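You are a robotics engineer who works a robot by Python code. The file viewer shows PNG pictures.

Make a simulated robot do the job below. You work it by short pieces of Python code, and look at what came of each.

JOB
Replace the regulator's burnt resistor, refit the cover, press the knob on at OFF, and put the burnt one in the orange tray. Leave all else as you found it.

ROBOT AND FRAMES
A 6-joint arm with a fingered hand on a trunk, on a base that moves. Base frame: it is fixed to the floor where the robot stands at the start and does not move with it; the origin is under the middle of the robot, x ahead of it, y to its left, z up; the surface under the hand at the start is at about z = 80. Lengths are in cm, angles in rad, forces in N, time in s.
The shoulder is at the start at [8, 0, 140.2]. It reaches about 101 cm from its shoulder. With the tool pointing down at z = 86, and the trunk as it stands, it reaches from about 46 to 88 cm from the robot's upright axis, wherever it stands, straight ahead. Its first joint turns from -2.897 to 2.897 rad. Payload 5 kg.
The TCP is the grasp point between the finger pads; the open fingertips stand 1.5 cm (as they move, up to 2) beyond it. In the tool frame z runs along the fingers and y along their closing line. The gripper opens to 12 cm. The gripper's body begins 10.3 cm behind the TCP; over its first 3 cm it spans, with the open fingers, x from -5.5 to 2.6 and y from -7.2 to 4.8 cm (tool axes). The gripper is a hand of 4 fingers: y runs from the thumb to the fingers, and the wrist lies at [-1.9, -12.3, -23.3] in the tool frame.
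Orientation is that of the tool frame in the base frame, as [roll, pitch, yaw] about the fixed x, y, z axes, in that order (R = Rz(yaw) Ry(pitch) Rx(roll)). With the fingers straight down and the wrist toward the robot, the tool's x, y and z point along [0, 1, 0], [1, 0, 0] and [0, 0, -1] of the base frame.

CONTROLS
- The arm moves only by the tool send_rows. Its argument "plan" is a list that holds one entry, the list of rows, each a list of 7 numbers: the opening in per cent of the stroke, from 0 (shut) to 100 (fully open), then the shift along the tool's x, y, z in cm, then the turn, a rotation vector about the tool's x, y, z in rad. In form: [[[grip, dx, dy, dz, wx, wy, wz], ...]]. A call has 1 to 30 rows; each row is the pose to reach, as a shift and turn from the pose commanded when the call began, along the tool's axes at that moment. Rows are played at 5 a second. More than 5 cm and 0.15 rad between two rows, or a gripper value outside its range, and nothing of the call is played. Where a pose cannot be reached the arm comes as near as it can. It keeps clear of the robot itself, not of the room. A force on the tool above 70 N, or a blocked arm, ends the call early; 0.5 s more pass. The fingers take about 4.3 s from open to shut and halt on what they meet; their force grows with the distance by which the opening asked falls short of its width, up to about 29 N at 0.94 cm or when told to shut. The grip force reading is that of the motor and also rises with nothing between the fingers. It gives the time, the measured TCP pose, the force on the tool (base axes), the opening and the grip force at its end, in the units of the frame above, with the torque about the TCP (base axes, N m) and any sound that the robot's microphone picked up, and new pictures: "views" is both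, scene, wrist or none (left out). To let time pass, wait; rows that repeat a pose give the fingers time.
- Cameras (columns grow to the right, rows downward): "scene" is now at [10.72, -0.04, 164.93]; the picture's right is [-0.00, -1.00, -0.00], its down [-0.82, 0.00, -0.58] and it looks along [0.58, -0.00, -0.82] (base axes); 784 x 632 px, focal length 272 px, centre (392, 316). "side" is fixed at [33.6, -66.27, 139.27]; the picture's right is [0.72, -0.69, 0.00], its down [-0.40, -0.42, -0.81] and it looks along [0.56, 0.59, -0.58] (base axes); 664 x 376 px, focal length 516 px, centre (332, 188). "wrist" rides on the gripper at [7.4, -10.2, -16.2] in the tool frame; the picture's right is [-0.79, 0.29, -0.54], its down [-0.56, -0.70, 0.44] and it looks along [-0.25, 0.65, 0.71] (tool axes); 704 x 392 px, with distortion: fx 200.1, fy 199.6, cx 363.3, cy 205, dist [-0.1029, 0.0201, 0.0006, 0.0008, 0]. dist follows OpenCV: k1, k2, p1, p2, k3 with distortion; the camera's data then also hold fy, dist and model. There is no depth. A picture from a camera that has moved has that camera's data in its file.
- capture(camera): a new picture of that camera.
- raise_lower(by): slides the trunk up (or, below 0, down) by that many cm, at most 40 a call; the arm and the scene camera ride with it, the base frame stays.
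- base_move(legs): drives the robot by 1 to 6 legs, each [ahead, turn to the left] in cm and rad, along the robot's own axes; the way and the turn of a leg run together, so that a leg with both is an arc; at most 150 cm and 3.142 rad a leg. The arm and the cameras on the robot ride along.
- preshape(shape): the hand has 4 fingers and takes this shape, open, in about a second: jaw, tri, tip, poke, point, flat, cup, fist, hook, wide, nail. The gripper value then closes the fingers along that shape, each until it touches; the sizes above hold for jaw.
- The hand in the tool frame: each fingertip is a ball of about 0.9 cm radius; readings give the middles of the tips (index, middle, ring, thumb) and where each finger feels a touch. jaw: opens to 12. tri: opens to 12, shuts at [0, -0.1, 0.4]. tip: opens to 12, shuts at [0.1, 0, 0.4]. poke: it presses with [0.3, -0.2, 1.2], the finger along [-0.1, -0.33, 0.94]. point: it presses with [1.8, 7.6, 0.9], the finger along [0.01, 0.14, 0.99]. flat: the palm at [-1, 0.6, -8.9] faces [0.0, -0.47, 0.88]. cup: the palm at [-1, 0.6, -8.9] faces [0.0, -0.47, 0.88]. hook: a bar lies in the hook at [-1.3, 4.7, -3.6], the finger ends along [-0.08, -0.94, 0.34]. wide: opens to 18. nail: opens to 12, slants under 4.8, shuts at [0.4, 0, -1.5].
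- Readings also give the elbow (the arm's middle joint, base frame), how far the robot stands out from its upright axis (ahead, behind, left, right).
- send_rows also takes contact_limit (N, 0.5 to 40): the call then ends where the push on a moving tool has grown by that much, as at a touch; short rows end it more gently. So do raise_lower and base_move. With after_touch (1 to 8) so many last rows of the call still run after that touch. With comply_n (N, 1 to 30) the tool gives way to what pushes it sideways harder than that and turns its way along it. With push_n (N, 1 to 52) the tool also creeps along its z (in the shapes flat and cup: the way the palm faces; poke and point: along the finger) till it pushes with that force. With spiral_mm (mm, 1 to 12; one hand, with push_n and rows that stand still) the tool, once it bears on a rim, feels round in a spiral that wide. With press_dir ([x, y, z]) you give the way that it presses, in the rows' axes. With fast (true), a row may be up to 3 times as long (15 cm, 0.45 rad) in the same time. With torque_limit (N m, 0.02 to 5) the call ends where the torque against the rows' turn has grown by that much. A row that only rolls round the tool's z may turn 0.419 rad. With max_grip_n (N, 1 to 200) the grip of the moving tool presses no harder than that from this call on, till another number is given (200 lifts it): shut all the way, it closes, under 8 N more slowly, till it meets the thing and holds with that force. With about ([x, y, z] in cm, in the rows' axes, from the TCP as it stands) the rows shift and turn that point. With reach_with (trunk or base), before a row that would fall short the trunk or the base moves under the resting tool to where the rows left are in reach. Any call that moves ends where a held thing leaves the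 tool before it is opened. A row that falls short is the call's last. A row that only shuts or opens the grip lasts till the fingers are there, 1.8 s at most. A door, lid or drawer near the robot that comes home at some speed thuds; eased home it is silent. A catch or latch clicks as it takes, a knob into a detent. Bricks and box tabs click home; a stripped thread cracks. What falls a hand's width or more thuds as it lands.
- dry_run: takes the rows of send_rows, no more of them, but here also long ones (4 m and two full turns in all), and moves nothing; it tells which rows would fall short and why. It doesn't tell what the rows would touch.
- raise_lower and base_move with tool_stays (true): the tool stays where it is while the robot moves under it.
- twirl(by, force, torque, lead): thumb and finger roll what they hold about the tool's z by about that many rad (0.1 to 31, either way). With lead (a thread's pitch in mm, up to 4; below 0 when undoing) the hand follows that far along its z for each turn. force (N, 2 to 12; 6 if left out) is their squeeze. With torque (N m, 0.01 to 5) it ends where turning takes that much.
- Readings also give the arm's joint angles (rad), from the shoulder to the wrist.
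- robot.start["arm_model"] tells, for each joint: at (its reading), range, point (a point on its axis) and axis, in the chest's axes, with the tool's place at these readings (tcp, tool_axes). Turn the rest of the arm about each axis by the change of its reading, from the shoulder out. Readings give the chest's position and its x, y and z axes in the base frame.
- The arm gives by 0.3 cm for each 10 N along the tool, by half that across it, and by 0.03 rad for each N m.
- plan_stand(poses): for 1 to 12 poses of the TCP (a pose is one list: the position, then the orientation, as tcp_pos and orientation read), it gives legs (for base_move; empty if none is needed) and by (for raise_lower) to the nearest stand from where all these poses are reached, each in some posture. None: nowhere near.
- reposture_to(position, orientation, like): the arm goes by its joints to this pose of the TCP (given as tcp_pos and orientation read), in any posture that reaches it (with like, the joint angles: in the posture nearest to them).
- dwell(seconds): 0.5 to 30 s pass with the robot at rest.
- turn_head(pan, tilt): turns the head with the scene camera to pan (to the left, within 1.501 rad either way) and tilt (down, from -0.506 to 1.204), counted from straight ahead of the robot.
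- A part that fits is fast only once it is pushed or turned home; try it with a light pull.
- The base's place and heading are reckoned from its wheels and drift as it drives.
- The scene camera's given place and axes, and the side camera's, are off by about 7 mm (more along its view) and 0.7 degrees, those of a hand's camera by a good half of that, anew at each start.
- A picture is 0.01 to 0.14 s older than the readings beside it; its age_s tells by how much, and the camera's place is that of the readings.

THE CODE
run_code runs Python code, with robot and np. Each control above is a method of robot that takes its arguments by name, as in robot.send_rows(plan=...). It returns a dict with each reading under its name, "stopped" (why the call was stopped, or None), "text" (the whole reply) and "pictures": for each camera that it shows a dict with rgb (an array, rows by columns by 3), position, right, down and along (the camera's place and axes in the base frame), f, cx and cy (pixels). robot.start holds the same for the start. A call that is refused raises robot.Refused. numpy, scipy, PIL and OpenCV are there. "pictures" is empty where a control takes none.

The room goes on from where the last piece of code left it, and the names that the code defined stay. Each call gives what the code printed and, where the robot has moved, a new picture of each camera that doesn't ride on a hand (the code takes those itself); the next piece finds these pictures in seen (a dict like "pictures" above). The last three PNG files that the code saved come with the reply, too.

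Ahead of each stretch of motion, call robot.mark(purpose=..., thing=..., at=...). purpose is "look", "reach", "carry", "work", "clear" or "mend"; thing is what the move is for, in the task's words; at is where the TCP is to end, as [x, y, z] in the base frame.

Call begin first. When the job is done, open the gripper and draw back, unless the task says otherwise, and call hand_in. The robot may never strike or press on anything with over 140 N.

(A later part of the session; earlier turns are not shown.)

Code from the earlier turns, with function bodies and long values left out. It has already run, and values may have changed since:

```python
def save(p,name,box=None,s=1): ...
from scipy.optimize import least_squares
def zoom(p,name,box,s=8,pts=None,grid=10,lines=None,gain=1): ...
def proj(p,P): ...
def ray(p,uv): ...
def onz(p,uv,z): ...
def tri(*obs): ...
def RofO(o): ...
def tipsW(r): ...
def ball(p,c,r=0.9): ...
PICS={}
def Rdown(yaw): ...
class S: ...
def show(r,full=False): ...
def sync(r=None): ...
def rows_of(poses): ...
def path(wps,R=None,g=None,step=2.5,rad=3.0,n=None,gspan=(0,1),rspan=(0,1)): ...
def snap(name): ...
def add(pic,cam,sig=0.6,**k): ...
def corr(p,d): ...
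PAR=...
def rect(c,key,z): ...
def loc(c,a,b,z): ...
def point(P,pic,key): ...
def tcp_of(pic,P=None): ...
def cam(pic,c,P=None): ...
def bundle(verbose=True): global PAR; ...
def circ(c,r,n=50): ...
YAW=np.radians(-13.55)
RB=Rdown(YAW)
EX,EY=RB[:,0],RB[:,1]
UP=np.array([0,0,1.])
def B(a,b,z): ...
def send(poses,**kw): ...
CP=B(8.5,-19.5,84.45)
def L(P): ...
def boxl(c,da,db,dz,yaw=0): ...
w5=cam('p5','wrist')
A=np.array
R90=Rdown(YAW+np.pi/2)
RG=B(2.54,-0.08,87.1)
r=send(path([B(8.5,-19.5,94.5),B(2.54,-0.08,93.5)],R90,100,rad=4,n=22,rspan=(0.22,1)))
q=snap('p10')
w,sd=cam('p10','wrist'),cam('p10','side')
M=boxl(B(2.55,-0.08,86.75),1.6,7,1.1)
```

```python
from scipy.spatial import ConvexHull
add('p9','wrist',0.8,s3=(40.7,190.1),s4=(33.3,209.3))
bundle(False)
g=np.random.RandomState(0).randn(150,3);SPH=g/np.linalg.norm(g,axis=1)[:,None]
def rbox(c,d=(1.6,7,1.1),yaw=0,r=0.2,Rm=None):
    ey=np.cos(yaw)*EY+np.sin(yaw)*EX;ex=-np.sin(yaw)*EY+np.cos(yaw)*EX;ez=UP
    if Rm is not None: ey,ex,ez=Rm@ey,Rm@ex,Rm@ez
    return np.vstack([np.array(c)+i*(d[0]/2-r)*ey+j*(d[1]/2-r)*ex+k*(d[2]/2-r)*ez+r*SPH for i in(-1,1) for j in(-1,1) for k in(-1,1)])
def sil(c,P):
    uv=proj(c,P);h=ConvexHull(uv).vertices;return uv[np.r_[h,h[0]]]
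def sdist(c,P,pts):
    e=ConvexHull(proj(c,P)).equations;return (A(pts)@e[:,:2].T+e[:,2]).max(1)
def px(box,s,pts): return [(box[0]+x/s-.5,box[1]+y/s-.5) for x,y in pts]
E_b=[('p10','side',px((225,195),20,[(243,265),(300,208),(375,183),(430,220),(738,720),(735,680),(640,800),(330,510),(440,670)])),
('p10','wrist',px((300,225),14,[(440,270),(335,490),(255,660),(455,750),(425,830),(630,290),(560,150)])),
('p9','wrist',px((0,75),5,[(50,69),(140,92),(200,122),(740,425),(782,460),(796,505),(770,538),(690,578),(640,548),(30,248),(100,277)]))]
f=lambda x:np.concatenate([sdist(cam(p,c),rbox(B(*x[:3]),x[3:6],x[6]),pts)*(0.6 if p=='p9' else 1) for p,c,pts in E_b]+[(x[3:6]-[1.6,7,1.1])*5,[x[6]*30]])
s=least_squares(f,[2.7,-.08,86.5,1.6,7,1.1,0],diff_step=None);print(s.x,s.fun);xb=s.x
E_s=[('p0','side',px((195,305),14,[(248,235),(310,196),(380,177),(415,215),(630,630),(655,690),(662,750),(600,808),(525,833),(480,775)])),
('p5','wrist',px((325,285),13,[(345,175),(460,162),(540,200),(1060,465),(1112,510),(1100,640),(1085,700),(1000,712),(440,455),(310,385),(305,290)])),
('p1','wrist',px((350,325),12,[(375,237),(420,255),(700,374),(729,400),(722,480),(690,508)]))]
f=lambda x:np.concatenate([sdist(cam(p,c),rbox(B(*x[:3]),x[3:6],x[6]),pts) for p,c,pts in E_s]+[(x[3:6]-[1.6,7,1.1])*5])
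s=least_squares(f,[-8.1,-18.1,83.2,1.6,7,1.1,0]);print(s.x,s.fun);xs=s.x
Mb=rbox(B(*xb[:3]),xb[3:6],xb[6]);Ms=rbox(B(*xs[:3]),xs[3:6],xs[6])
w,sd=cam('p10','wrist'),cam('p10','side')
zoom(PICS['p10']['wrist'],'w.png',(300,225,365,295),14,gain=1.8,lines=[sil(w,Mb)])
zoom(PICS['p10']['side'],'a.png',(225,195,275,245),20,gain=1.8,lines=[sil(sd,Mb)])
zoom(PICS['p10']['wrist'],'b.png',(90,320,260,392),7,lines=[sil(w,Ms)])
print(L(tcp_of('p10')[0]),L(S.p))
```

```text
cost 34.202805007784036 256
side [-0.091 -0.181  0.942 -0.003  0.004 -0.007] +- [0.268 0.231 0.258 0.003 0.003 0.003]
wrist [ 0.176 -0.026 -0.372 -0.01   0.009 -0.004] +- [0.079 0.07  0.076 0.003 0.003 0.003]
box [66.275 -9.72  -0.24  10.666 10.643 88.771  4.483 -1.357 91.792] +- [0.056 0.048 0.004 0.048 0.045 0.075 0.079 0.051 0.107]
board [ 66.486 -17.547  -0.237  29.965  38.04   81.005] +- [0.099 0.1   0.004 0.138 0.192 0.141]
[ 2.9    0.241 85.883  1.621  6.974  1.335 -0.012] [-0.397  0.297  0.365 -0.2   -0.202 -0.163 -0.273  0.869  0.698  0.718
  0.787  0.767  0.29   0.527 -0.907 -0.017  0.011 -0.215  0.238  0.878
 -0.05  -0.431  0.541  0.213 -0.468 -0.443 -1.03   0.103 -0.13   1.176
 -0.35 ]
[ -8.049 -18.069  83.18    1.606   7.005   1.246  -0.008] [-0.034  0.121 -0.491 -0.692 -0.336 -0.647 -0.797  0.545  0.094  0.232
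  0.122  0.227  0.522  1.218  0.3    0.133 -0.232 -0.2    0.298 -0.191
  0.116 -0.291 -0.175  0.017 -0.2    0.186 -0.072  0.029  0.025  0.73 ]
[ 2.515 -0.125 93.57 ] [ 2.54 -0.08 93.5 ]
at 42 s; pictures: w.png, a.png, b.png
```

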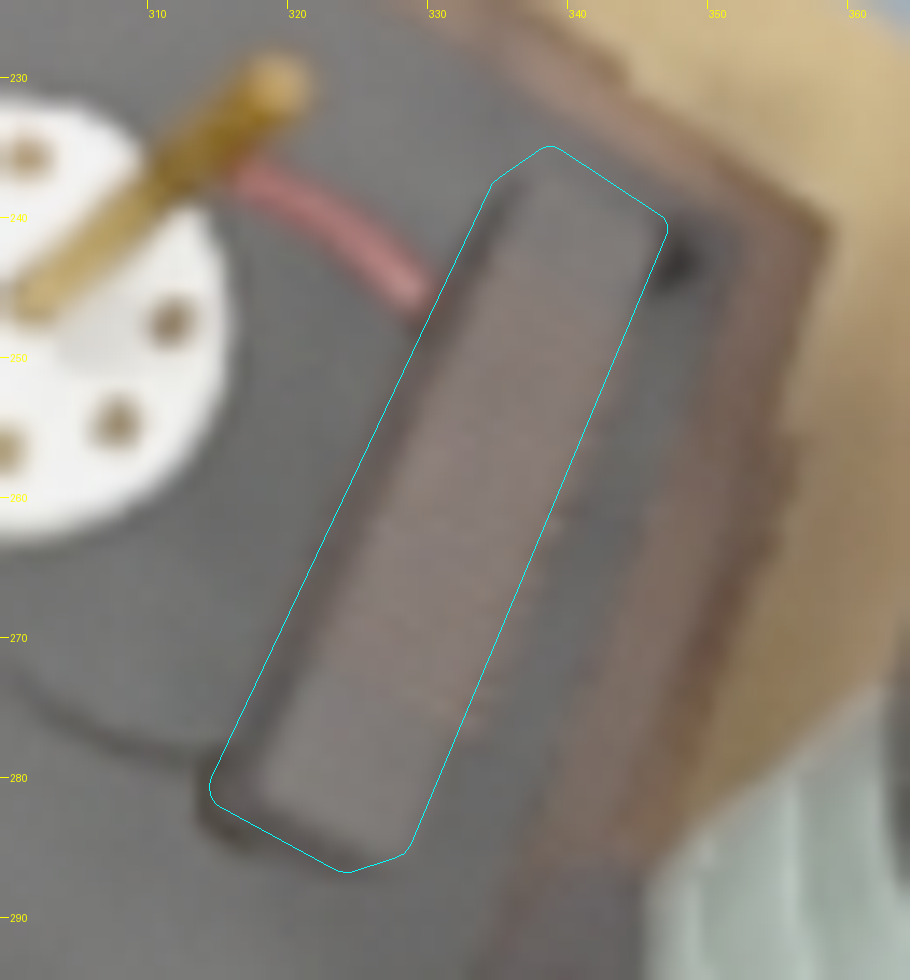

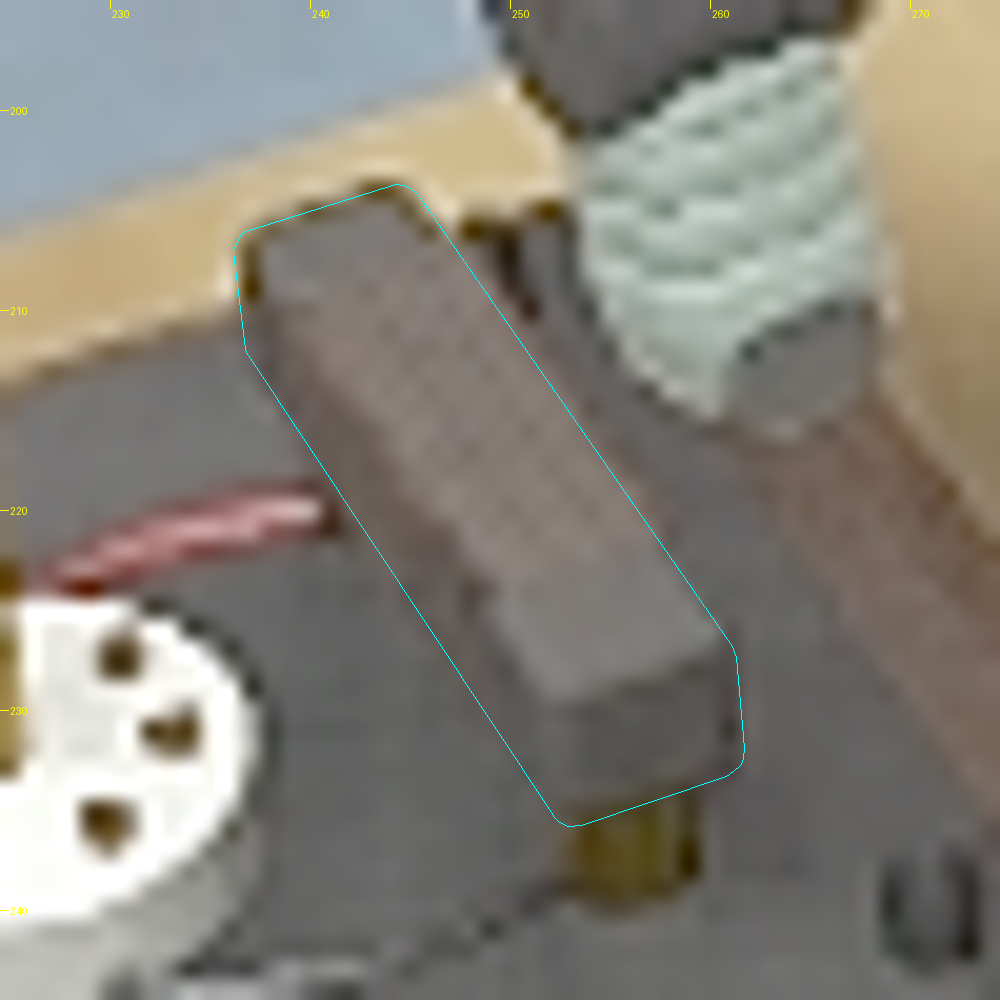

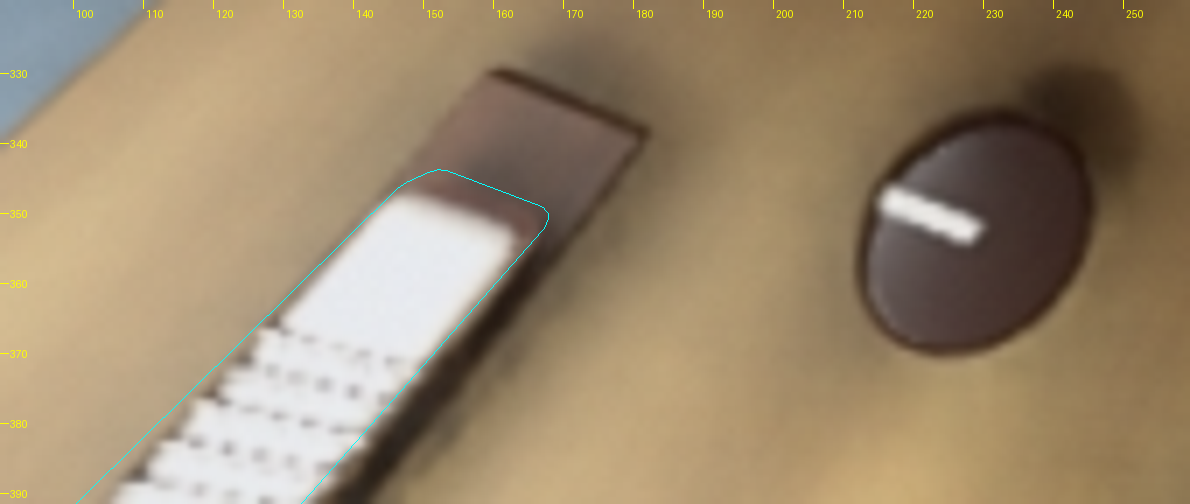

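```python
f=lambda x:np.concatenate([sdist(cam(p,c),rbox(B(*x[:3]),x[3:6],x[6]),pts)*(0.6 if p=='p9' else 1) for p,c,pts in E_b]+[(x[3:6]-[1.6,7,1.2])*10,[x[6]*100,(x[1]+.06)*50]])
s=least_squares(f,[2.7,-.08,86.5,1.6,7,1.1,0]);print(s.x,s.fun);xb2=s.x
Mb2=rbox(B(*xb2[:3]),xb2[3:6],xb2[6])
sc=cam('p9','scene')
zoom(PICS['p9']['scene'],'a.png',(395,295,445,345),20,gain=2,lines=[sil(sc,Mb2)])
# foot of the right post on the plate
print('post foot front edge',L(onz(sd,(256.1,239.7),84.28)),L(onz(cam('p9','wrist'),(152.5,191.8),84.28)))
post=[circ(B(2.75,-2.86,z),0.55) for z in(84.28,85.6)]
zoom(PICS['p9']['wrist'],'w.png',(0,75,200,210),5,gain=1.8,lines=[sil(cam('p9','wrist'),Mb2)]+[proj(cam('p9','wrist'),m) for m in post])
zoom(PICS['p10']['side'],'b.png',(225,195,275,245),20,gain=1.8,lines=[sil(sd,Mb2)]+[proj(sd,m) for m in post])
```

```text
[ 2.794 -0.057 86.22   1.595  6.953  1.258 -0.008] [-0.46   0.051  0.11  -0.157 -0.197 -0.159  0.261  1.122  1.011  0.755
  0.902  0.942  0.292  0.506 -0.772  0.806 -0.144  0.031  0.461  0.891
 -0.267 -1.101 -0.128  0.181 -0.424 -0.691 -1.246 -0.054 -0.467  0.582
 -0.769  0.159]
post foot front edge [ 2.59  -3.148 84.28 ] [ 2.748 -3.225 84.28 ]
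at 42 s; pictures: a.png, w.png, b.png
```

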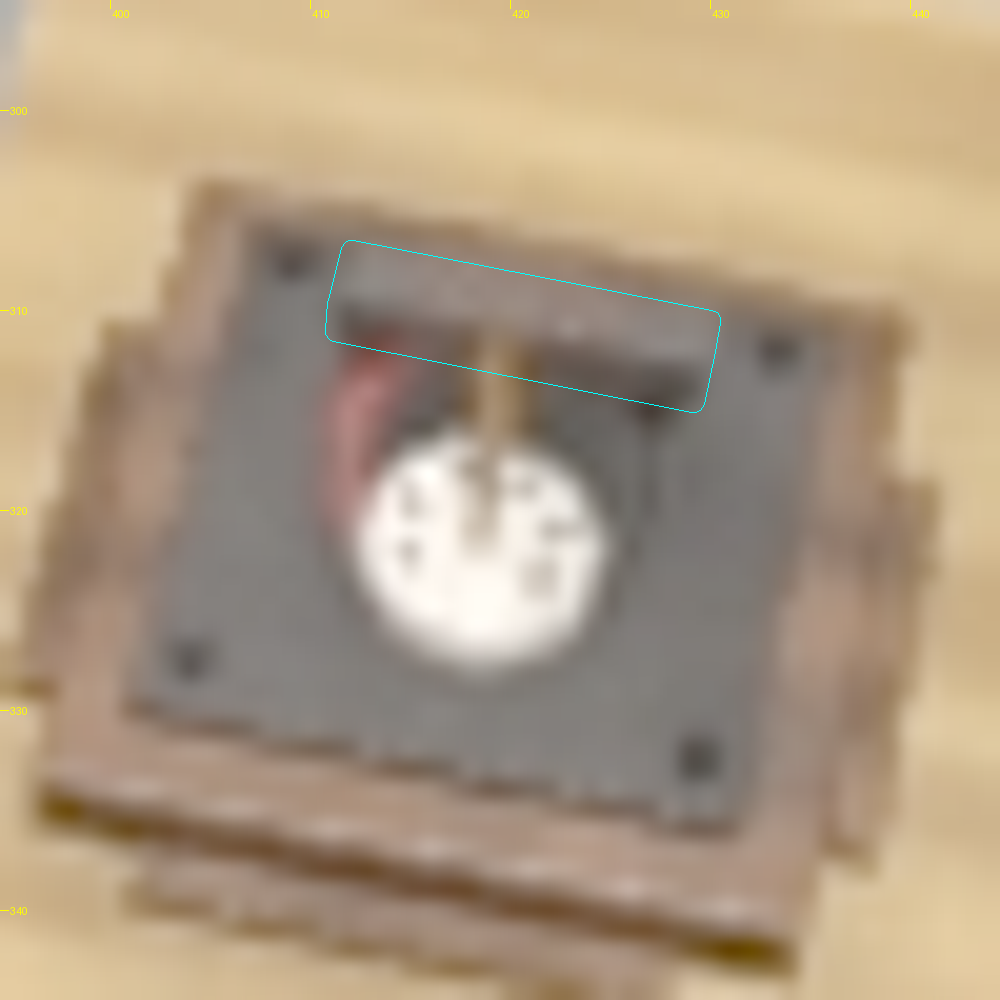

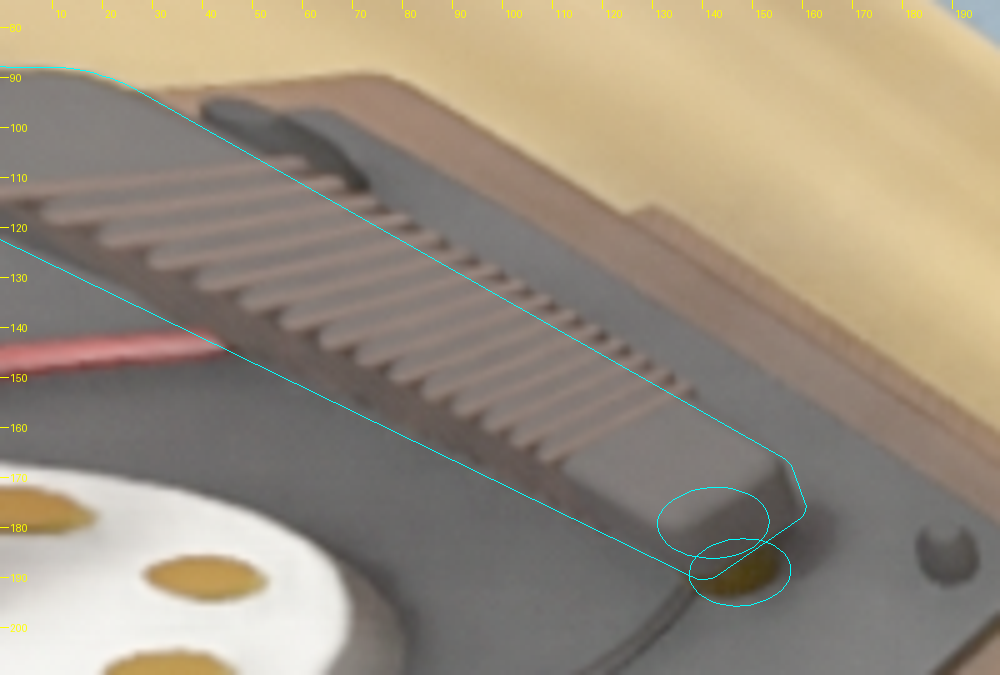

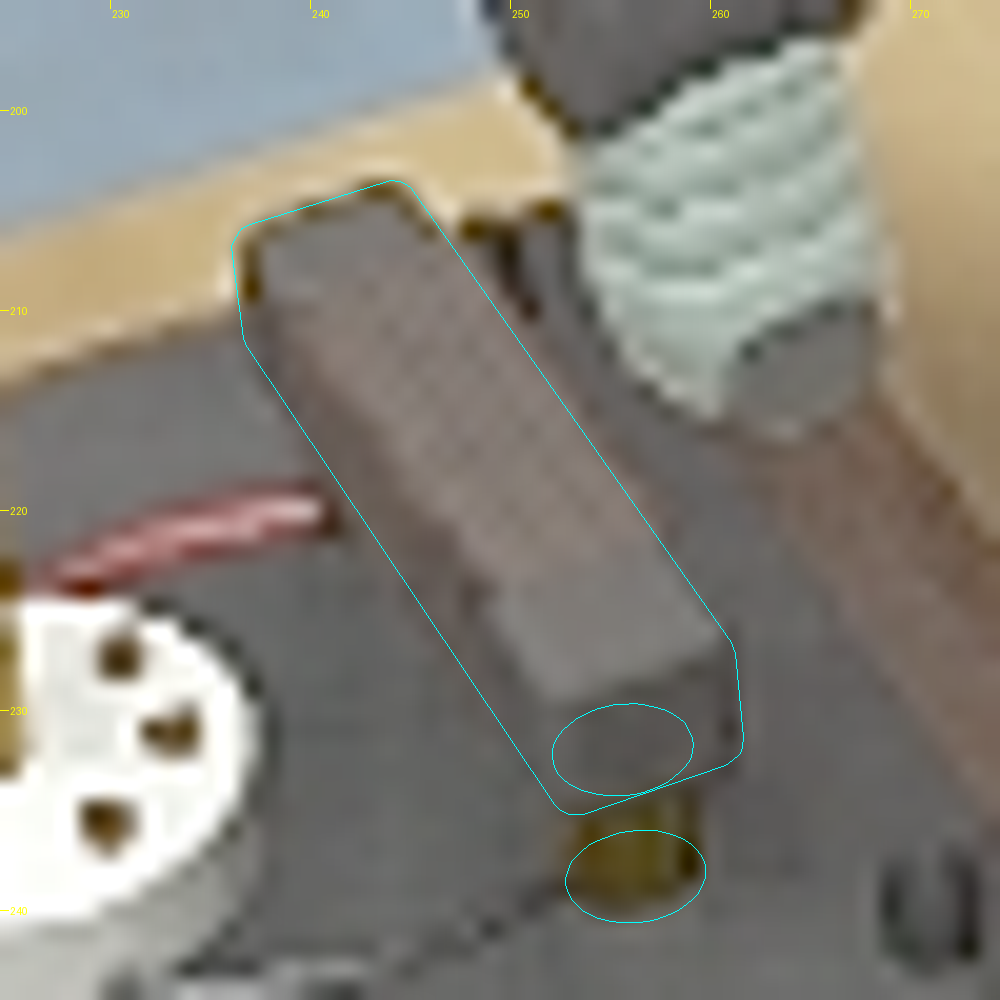

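```python
S.p=B(2.54,-0.1,93.56)
RG=B(2.77,-0.06,86.6)
robot.mark(purpose='reach',thing='burnt resistor',at=list(RG))
r=send(path([RG],R90,70,n=7),contact_limit=4)
q=snap('p11');print(L(tcp_of('p11')[0]),L(S.p),L(r['tcp_pos']))
T=tipsW(r);w,sd=cam('p11','wrist'),cam('p11','side')
zoom(q['wrist'],'w.png',(300,190,410,310),9,gain=1.6,lines=[sil(w,Mb2)]);zoom(q['side'],'a.png',(205,175,295,260),12,gain=1.6,lines=[sil(sd,Mb2)])
zoom(q['scene'],'b.png',(390,275,460,345),14,gain=1.6)
```

```text
time: 45.8 | tcp_pos: [68.86, -10.32, 86.82] | orientation: [3.139, 0.003, 2.902] | ft_force: [-0.5, -0.3, 1.4] | wrist_torque: [0.04, 0.0, 0.0] | gripper_width: 8.43 | finger_force: 0.1 | shape: tip | fingertips: [[-0.02, 5.12, 0.46], [-1.08, -0.39, -5.57], [-3.29, -0.73, -6.58], [-0.02, -5.2, 0.43]] | joints allow a turn about the tool's z of: [3.665, -0.349]
[ 2.751  0.007 86.639] [ 2.77 -0.06 86.6 ] [ 2.663 -0.037 86.82 ]
at 46 s; pictures: scene, side, w.png, a.png, b.png
```

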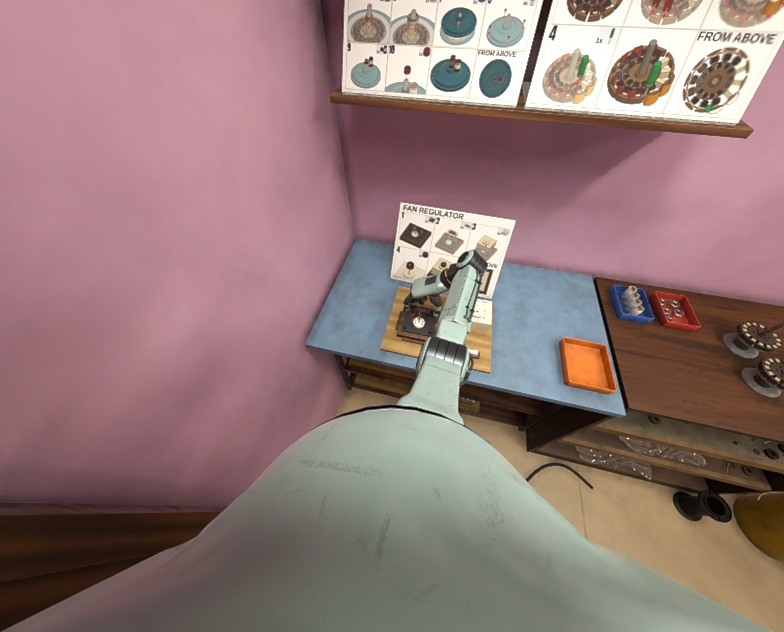

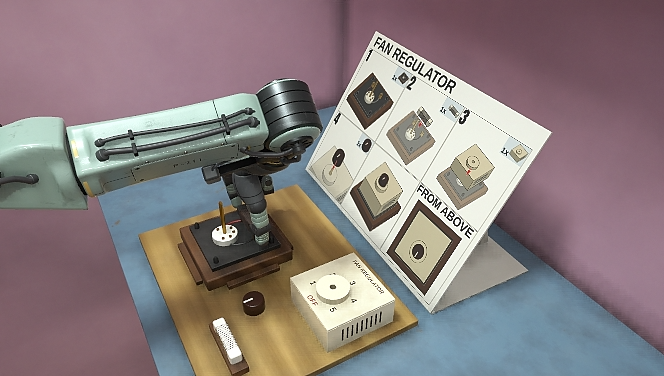

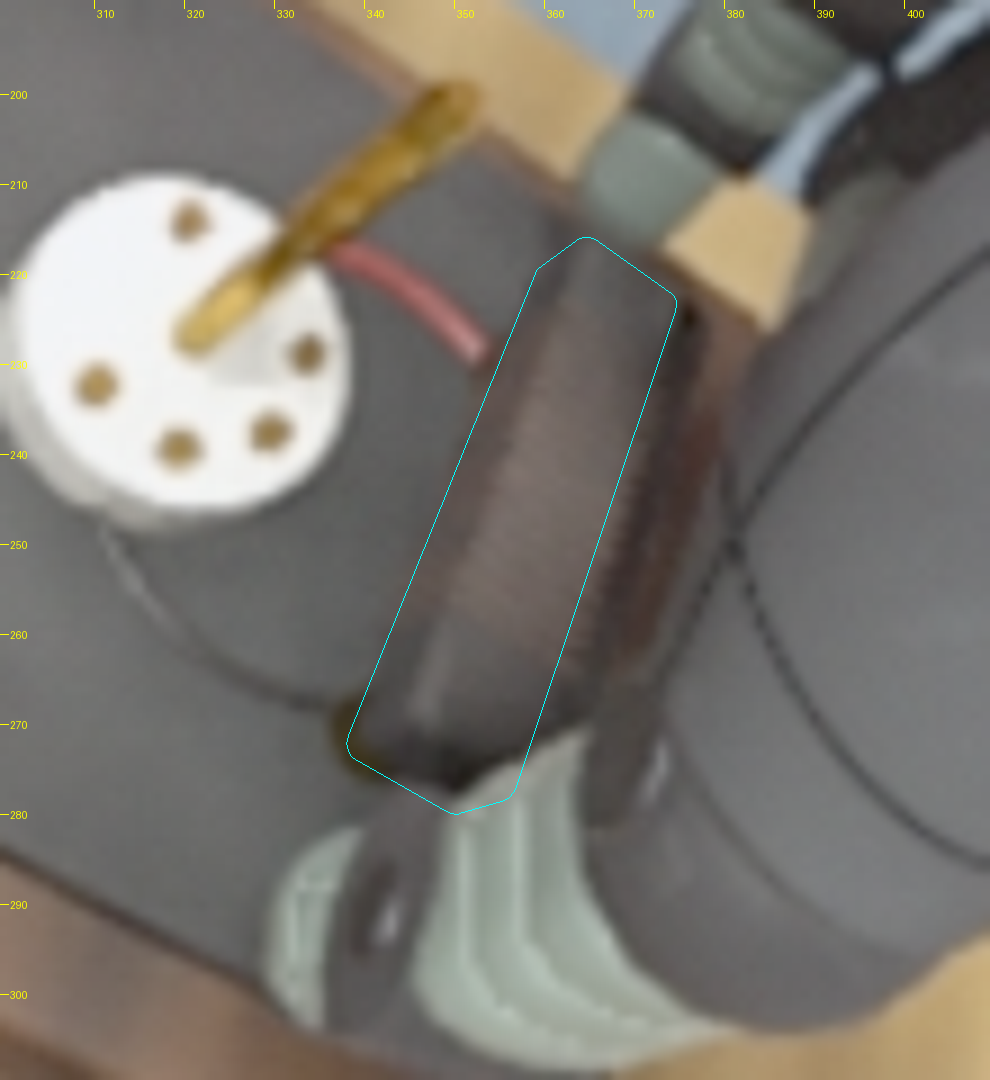

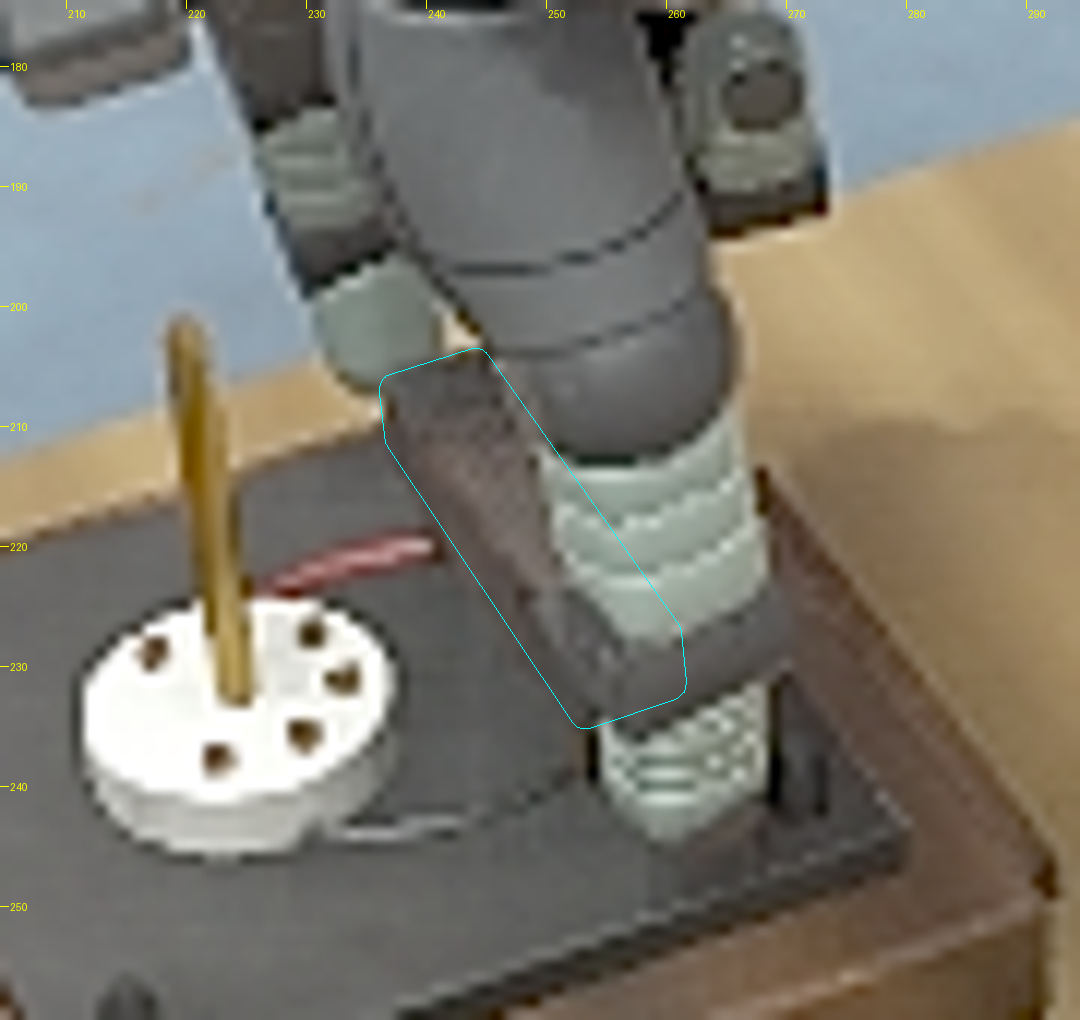

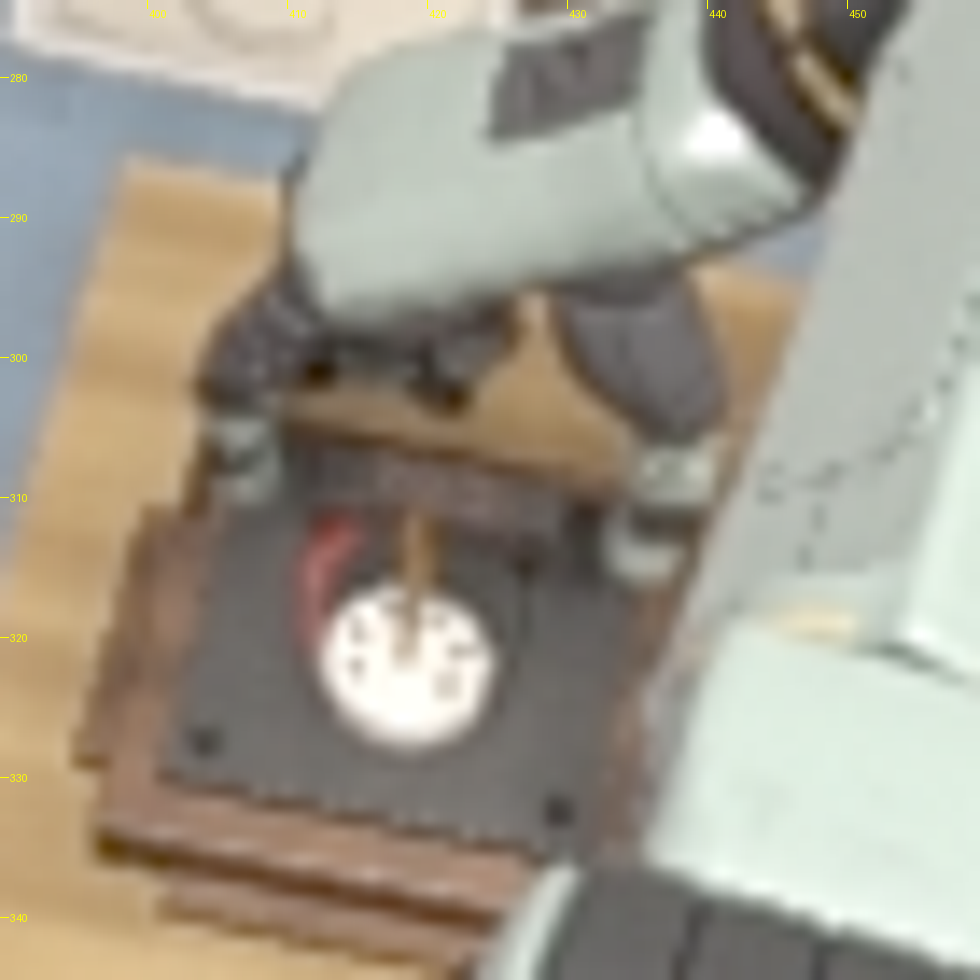

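```python
r=send([(RG,R90,58),(RG,R90,40),(RG,R90,40)],max_grip_n=22)
q=snap('p12');print(L(tcp_of('p12')[0]),L(S.p),L(r['tcp_pos']))
zoom(q['wrist'],'b.png',(300,190,410,310),9,gain=1.6)
if 6.3<r['gripper_width']<7.4 and np.linalg.norm(r['mean force'])<6:
    robot.mark(purpose='work',thing='burnt resistor',at=list(RG+3*UP))
    r=send([(RG+UP*h,R90,40) for h in(0.2,0.45,0.7,1,1.4,1.9,2.5,3)],contact_limit=30)
    q=snap('p13');print(L(tcp_of('p13')[0]),L(S.p),L(r['tcp_pos']))
    zoom(q['wrist'],'w.png',(300,190,410,310),9,gain=1.6);zoom(q['side'],'a.png',(205,175,295,260),12,gain=1.6)
```

```text
time: 47.9 | tcp_pos: [68.86, -10.28, 86.82] | orientation: [3.139, 0.003, 2.902] | ft_force: [0.5, -0.7, 0.0] | mean force: [0.14, 0.14, -0.07] | wrist_torque: [0.01, 0.0, 0.01] | gripper_width: 6.1 | finger_force: 22.0 | shape: tip | fingertips: [[-0.01, 4.08, 0.53], [-1.17, -0.48, -6.49], [-3.29, -0.73, -7.27], [0.01, -4.06, 0.37]] | touch: [[0.03, 3.43, 0.54], -, -, [-0.01, -3.47, 0.37]] | joints allow a turn about the tool's z of: [3.665, -0.349]
[ 2.747  0.026 86.629] [ 2.77 -0.06 86.6 ] [ 2.653  0.002 86.82 ]
at 48 s; pictures: scene, side, b.png
```

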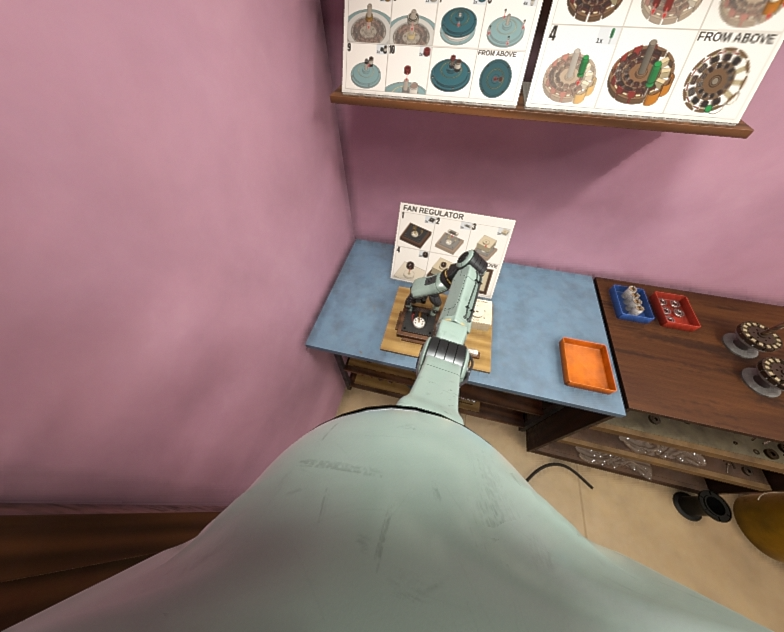

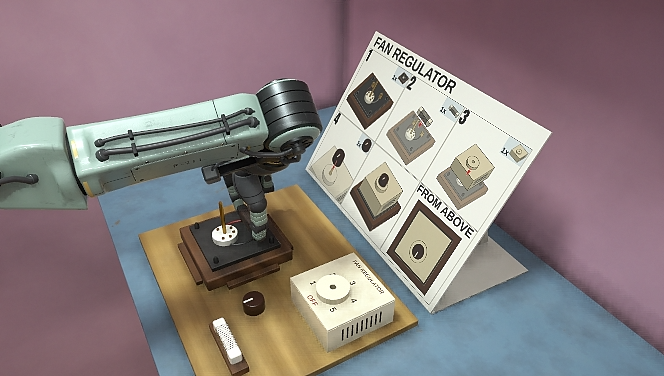

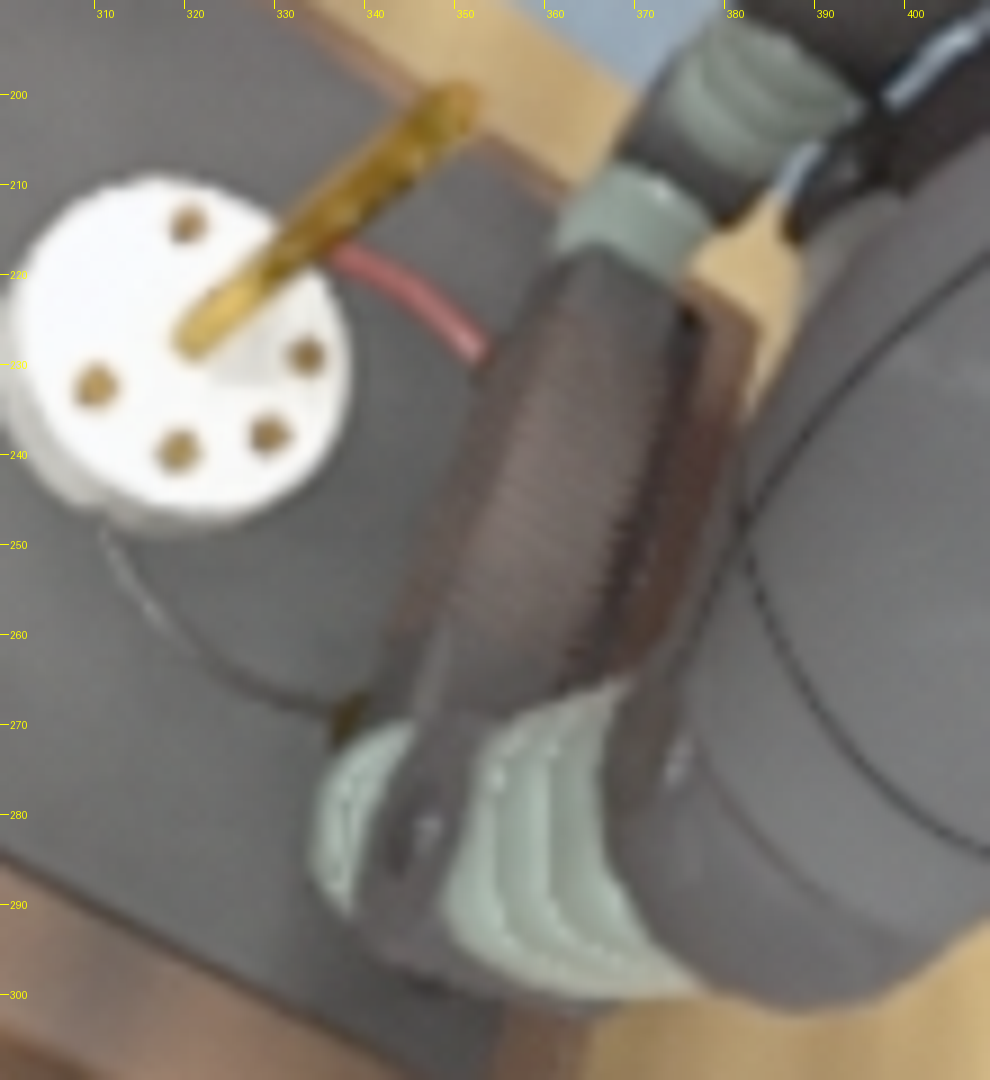

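```python
robot.mark(purpose='work',thing='burnt resistor',at=list(RG+3*UP))
r=send([(RG+UP*h,R90,40) for h in(0.2,0.45,0.7,1,1.4,1.9,2.5,3)],contact_limit=30)
q=snap('p13');print(L(tcp_of('p13')[0]),L(S.p),L(r['tcp_pos']))
zoom(q['wrist'],'w.png',(300,190,410,310),9,gain=1.6);zoom(q['side'],'a.png',(205,175,295,260),12,gain=1.6)
zoom(q['scene'],'b.png',(390,275,460,345),14,gain=1.6)
```

```text
time: 50.0 | tcp_pos: [68.92, -10.32, 89.64] | orientation: [3.139, 0.003, 2.902] | ft_force: [0.3, 0.6, -0.2] | wrist_torque: [-0.03, 0.0, 0.03] | gripper_width: 6.03 | finger_force: 21.6 | shape: tip | fingertips: [[-0.01, 4.08, 0.53], [-1.2, -0.29, -6.91], [-3.34, -0.64, -7.79], [0.01, -4.06, 0.37]] | touch: [[0.0, 3.43, 0.48], -, -, [0.06, -3.4, 0.42]] | joints allow a turn about the tool's z of: [3.84, -0.524] | heard: pop
[ 2.759  0.019 89.679] [ 2.77 -0.06 89.6 ] [ 2.721 -0.023 89.64 ]
at 50 s; pictures: scene, side, w.png, a.png, b.png
```

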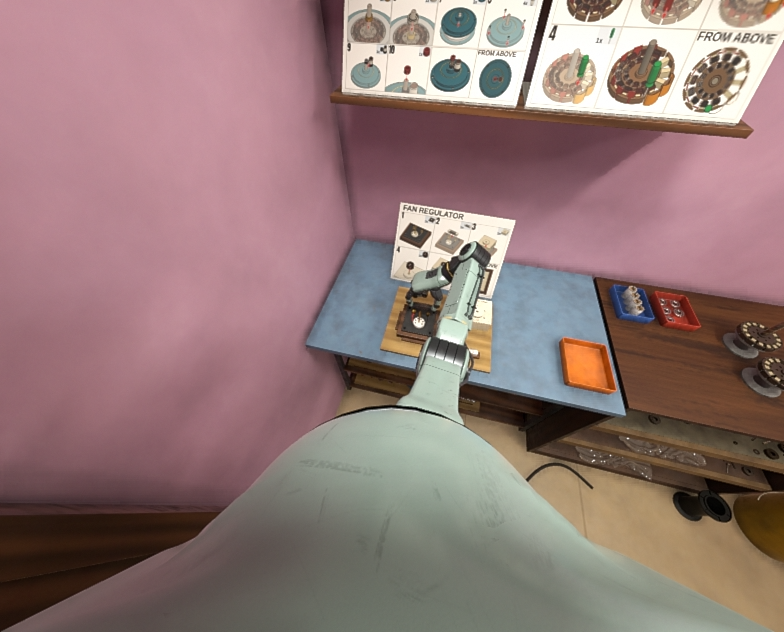

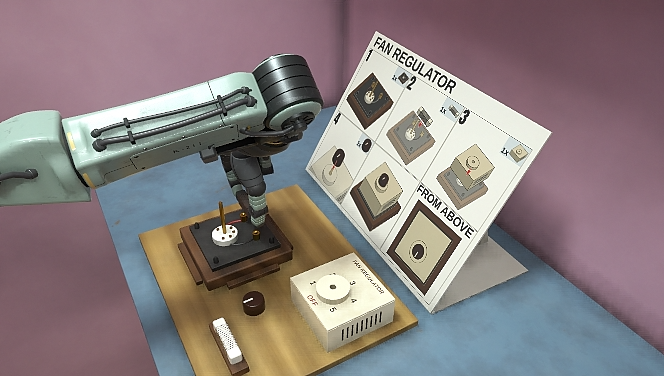

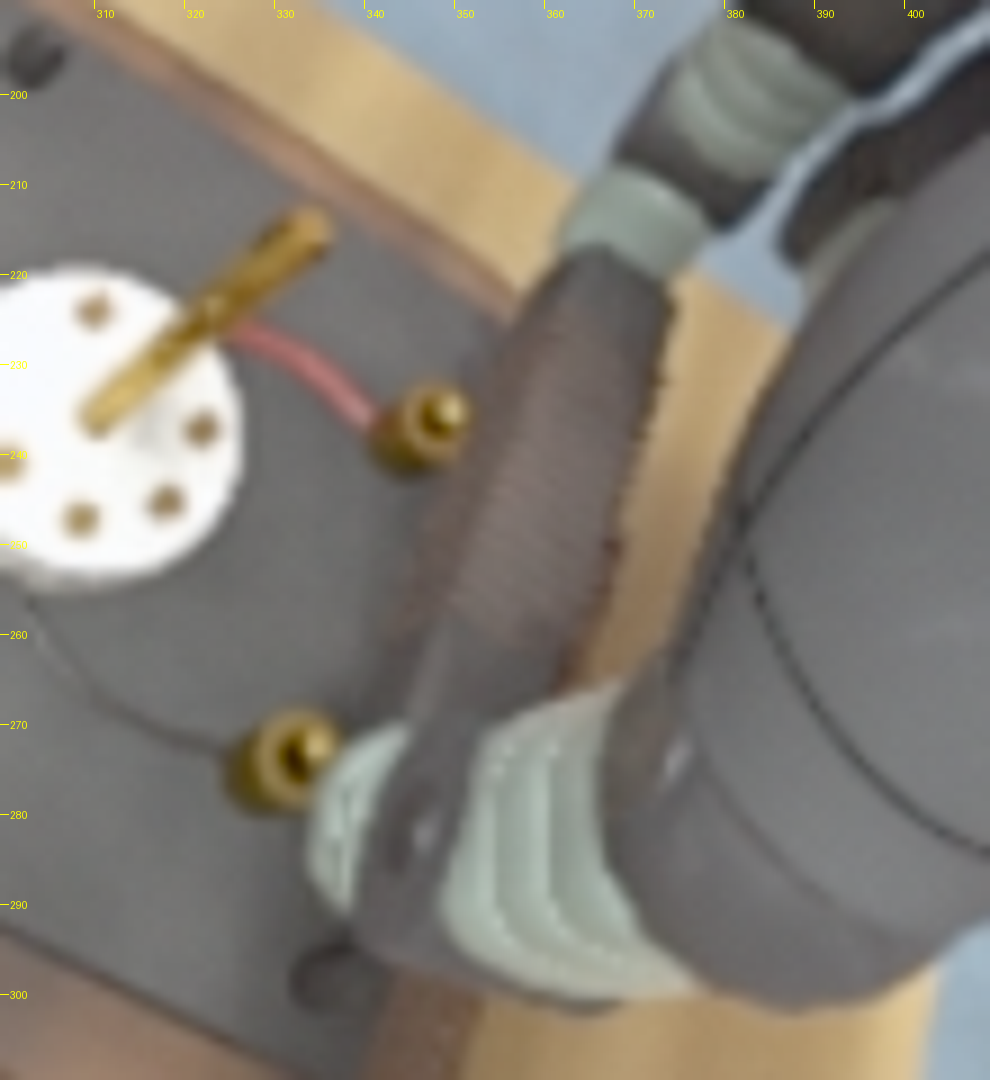

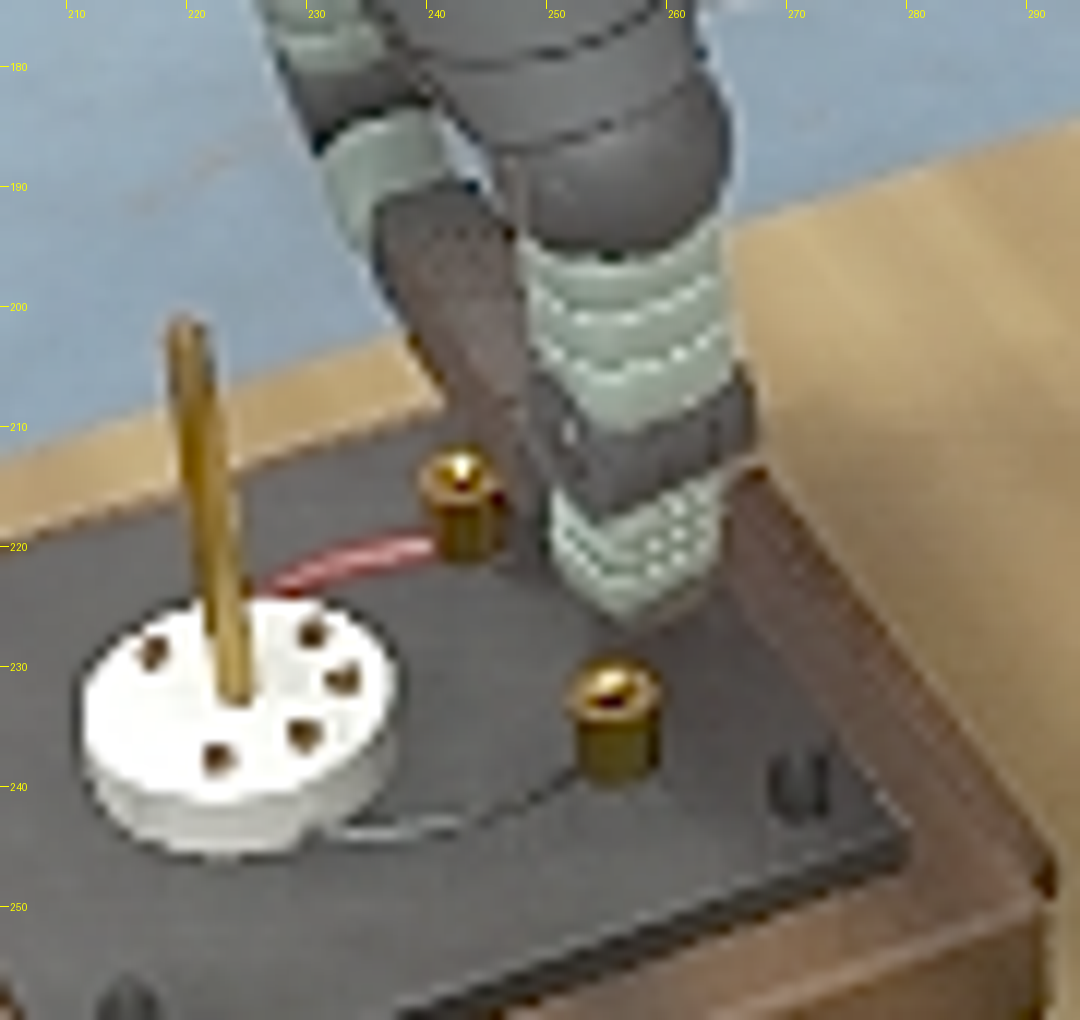

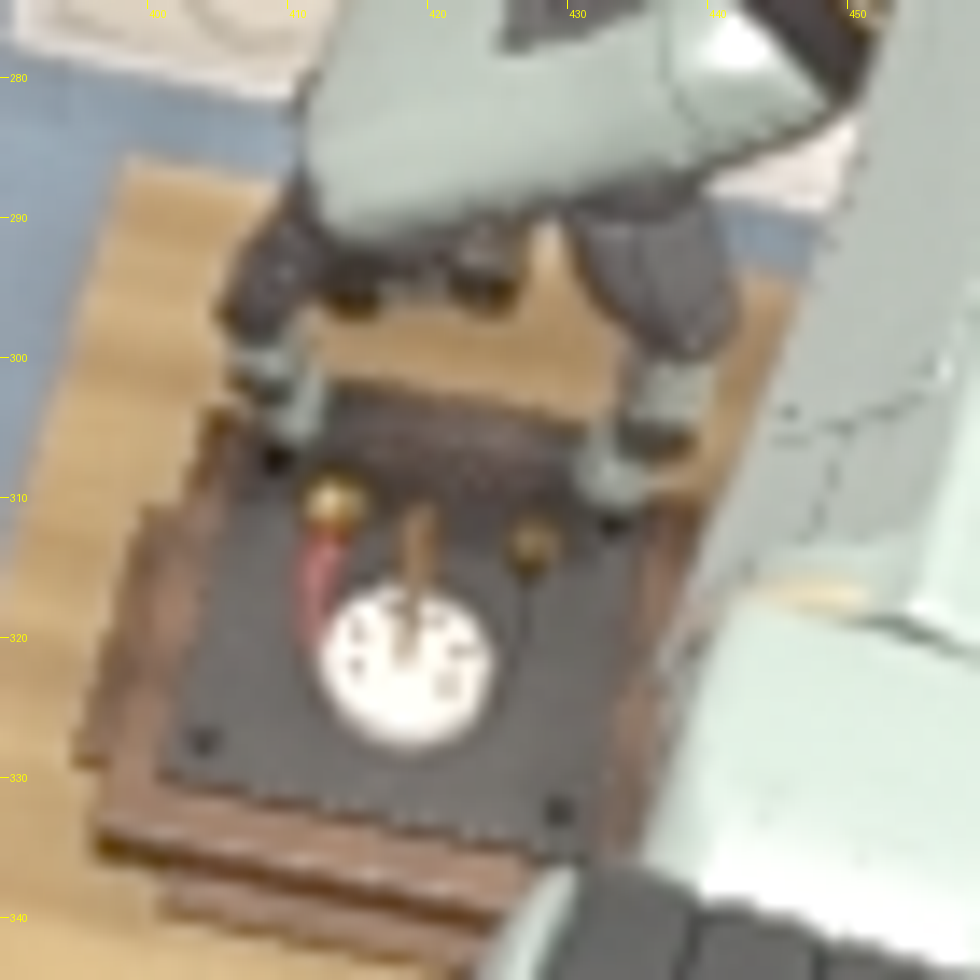

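```python
S.p=B(2.75,-0.01,89.66);RG=B(2.75,-0.01,86.66)
BP=B(-2.8,-22,82.5)
robot.mark(purpose='carry',thing='burnt resistor',at=list(BP))
r=send(path([B(2.7,-10,90),B(-2.8,-22,90),BP+1.0*UP],R90,rad=4,step=2.5))
r=send([(BP+UP*h,R90,40) for h in(0.7,0.4,0.2,0.05,-0.1,-0.25)],contact_limit=2.5)
q=snap('p14');print(L(tcp_of('p14')[0]),L(S.p),L(r['tcp_pos']))
w=cam('p14','wrist')
zoom(q['wrist'],'w.png',(260,170,410,310),7,lines=[sil(w,Ms)]);zoom(q['side'],'a.png',(195,270,325,376),9)
```

```text
time: 53.5 | tcp_pos: [58.4, -30.43, 83.42] | orientation: [3.139, 0.003, 2.902] | ft_force: [1.1, 0.1, -0.7] | wrist_torque: [-0.02, 0.03, -0.01] | gripper_width: 6.03 | finger_force: 22.6 | shape: tip | fingertips: [[-0.01, 4.08, 0.53], [-1.2, -0.29, -6.91], [-3.34, -0.64, -7.79], [0.01, -4.06, 0.37]] | touch: [[0.0, 3.38, 0.5], -, -, [-0.03, -3.38, 0.49]] | joints allow a turn about the tool's z of: [4.189, -0.175]
time: 54.4 | tcp_pos: [58.41, -30.44, 83.4] | orientation: [3.139, 0.003, 2.902] | ft_force: [0.1, -0.2, 0.2] | wrist_torque: [-0.02, 0.0, 0.02] | gripper_width: 6.03 | finger_force: 22.3 | shape: tip | fingertips: [[-0.01, 4.08, 0.53], [-1.2, -0.29, -6.91], [-3.34, -0.64, -7.79], [0.01, -4.06, 0.37]] | touch: [[-0.04, 3.37, 0.56], -, -, [-0.05, -3.39, 0.38]] | joints allow a turn about the tool's z of: [4.189, -0.175] | stopped in row 2: the force on the tool changed by as much as was asked; the commanded pose now lies on the row's line, as far along as the tool got
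[ -2.91  -22.002  83.429] [ -2.8 -22.   83.4] [ -2.782 -22.045  83.4  ]
at 54 s; pictures: scene, side, w.png, a.png
```

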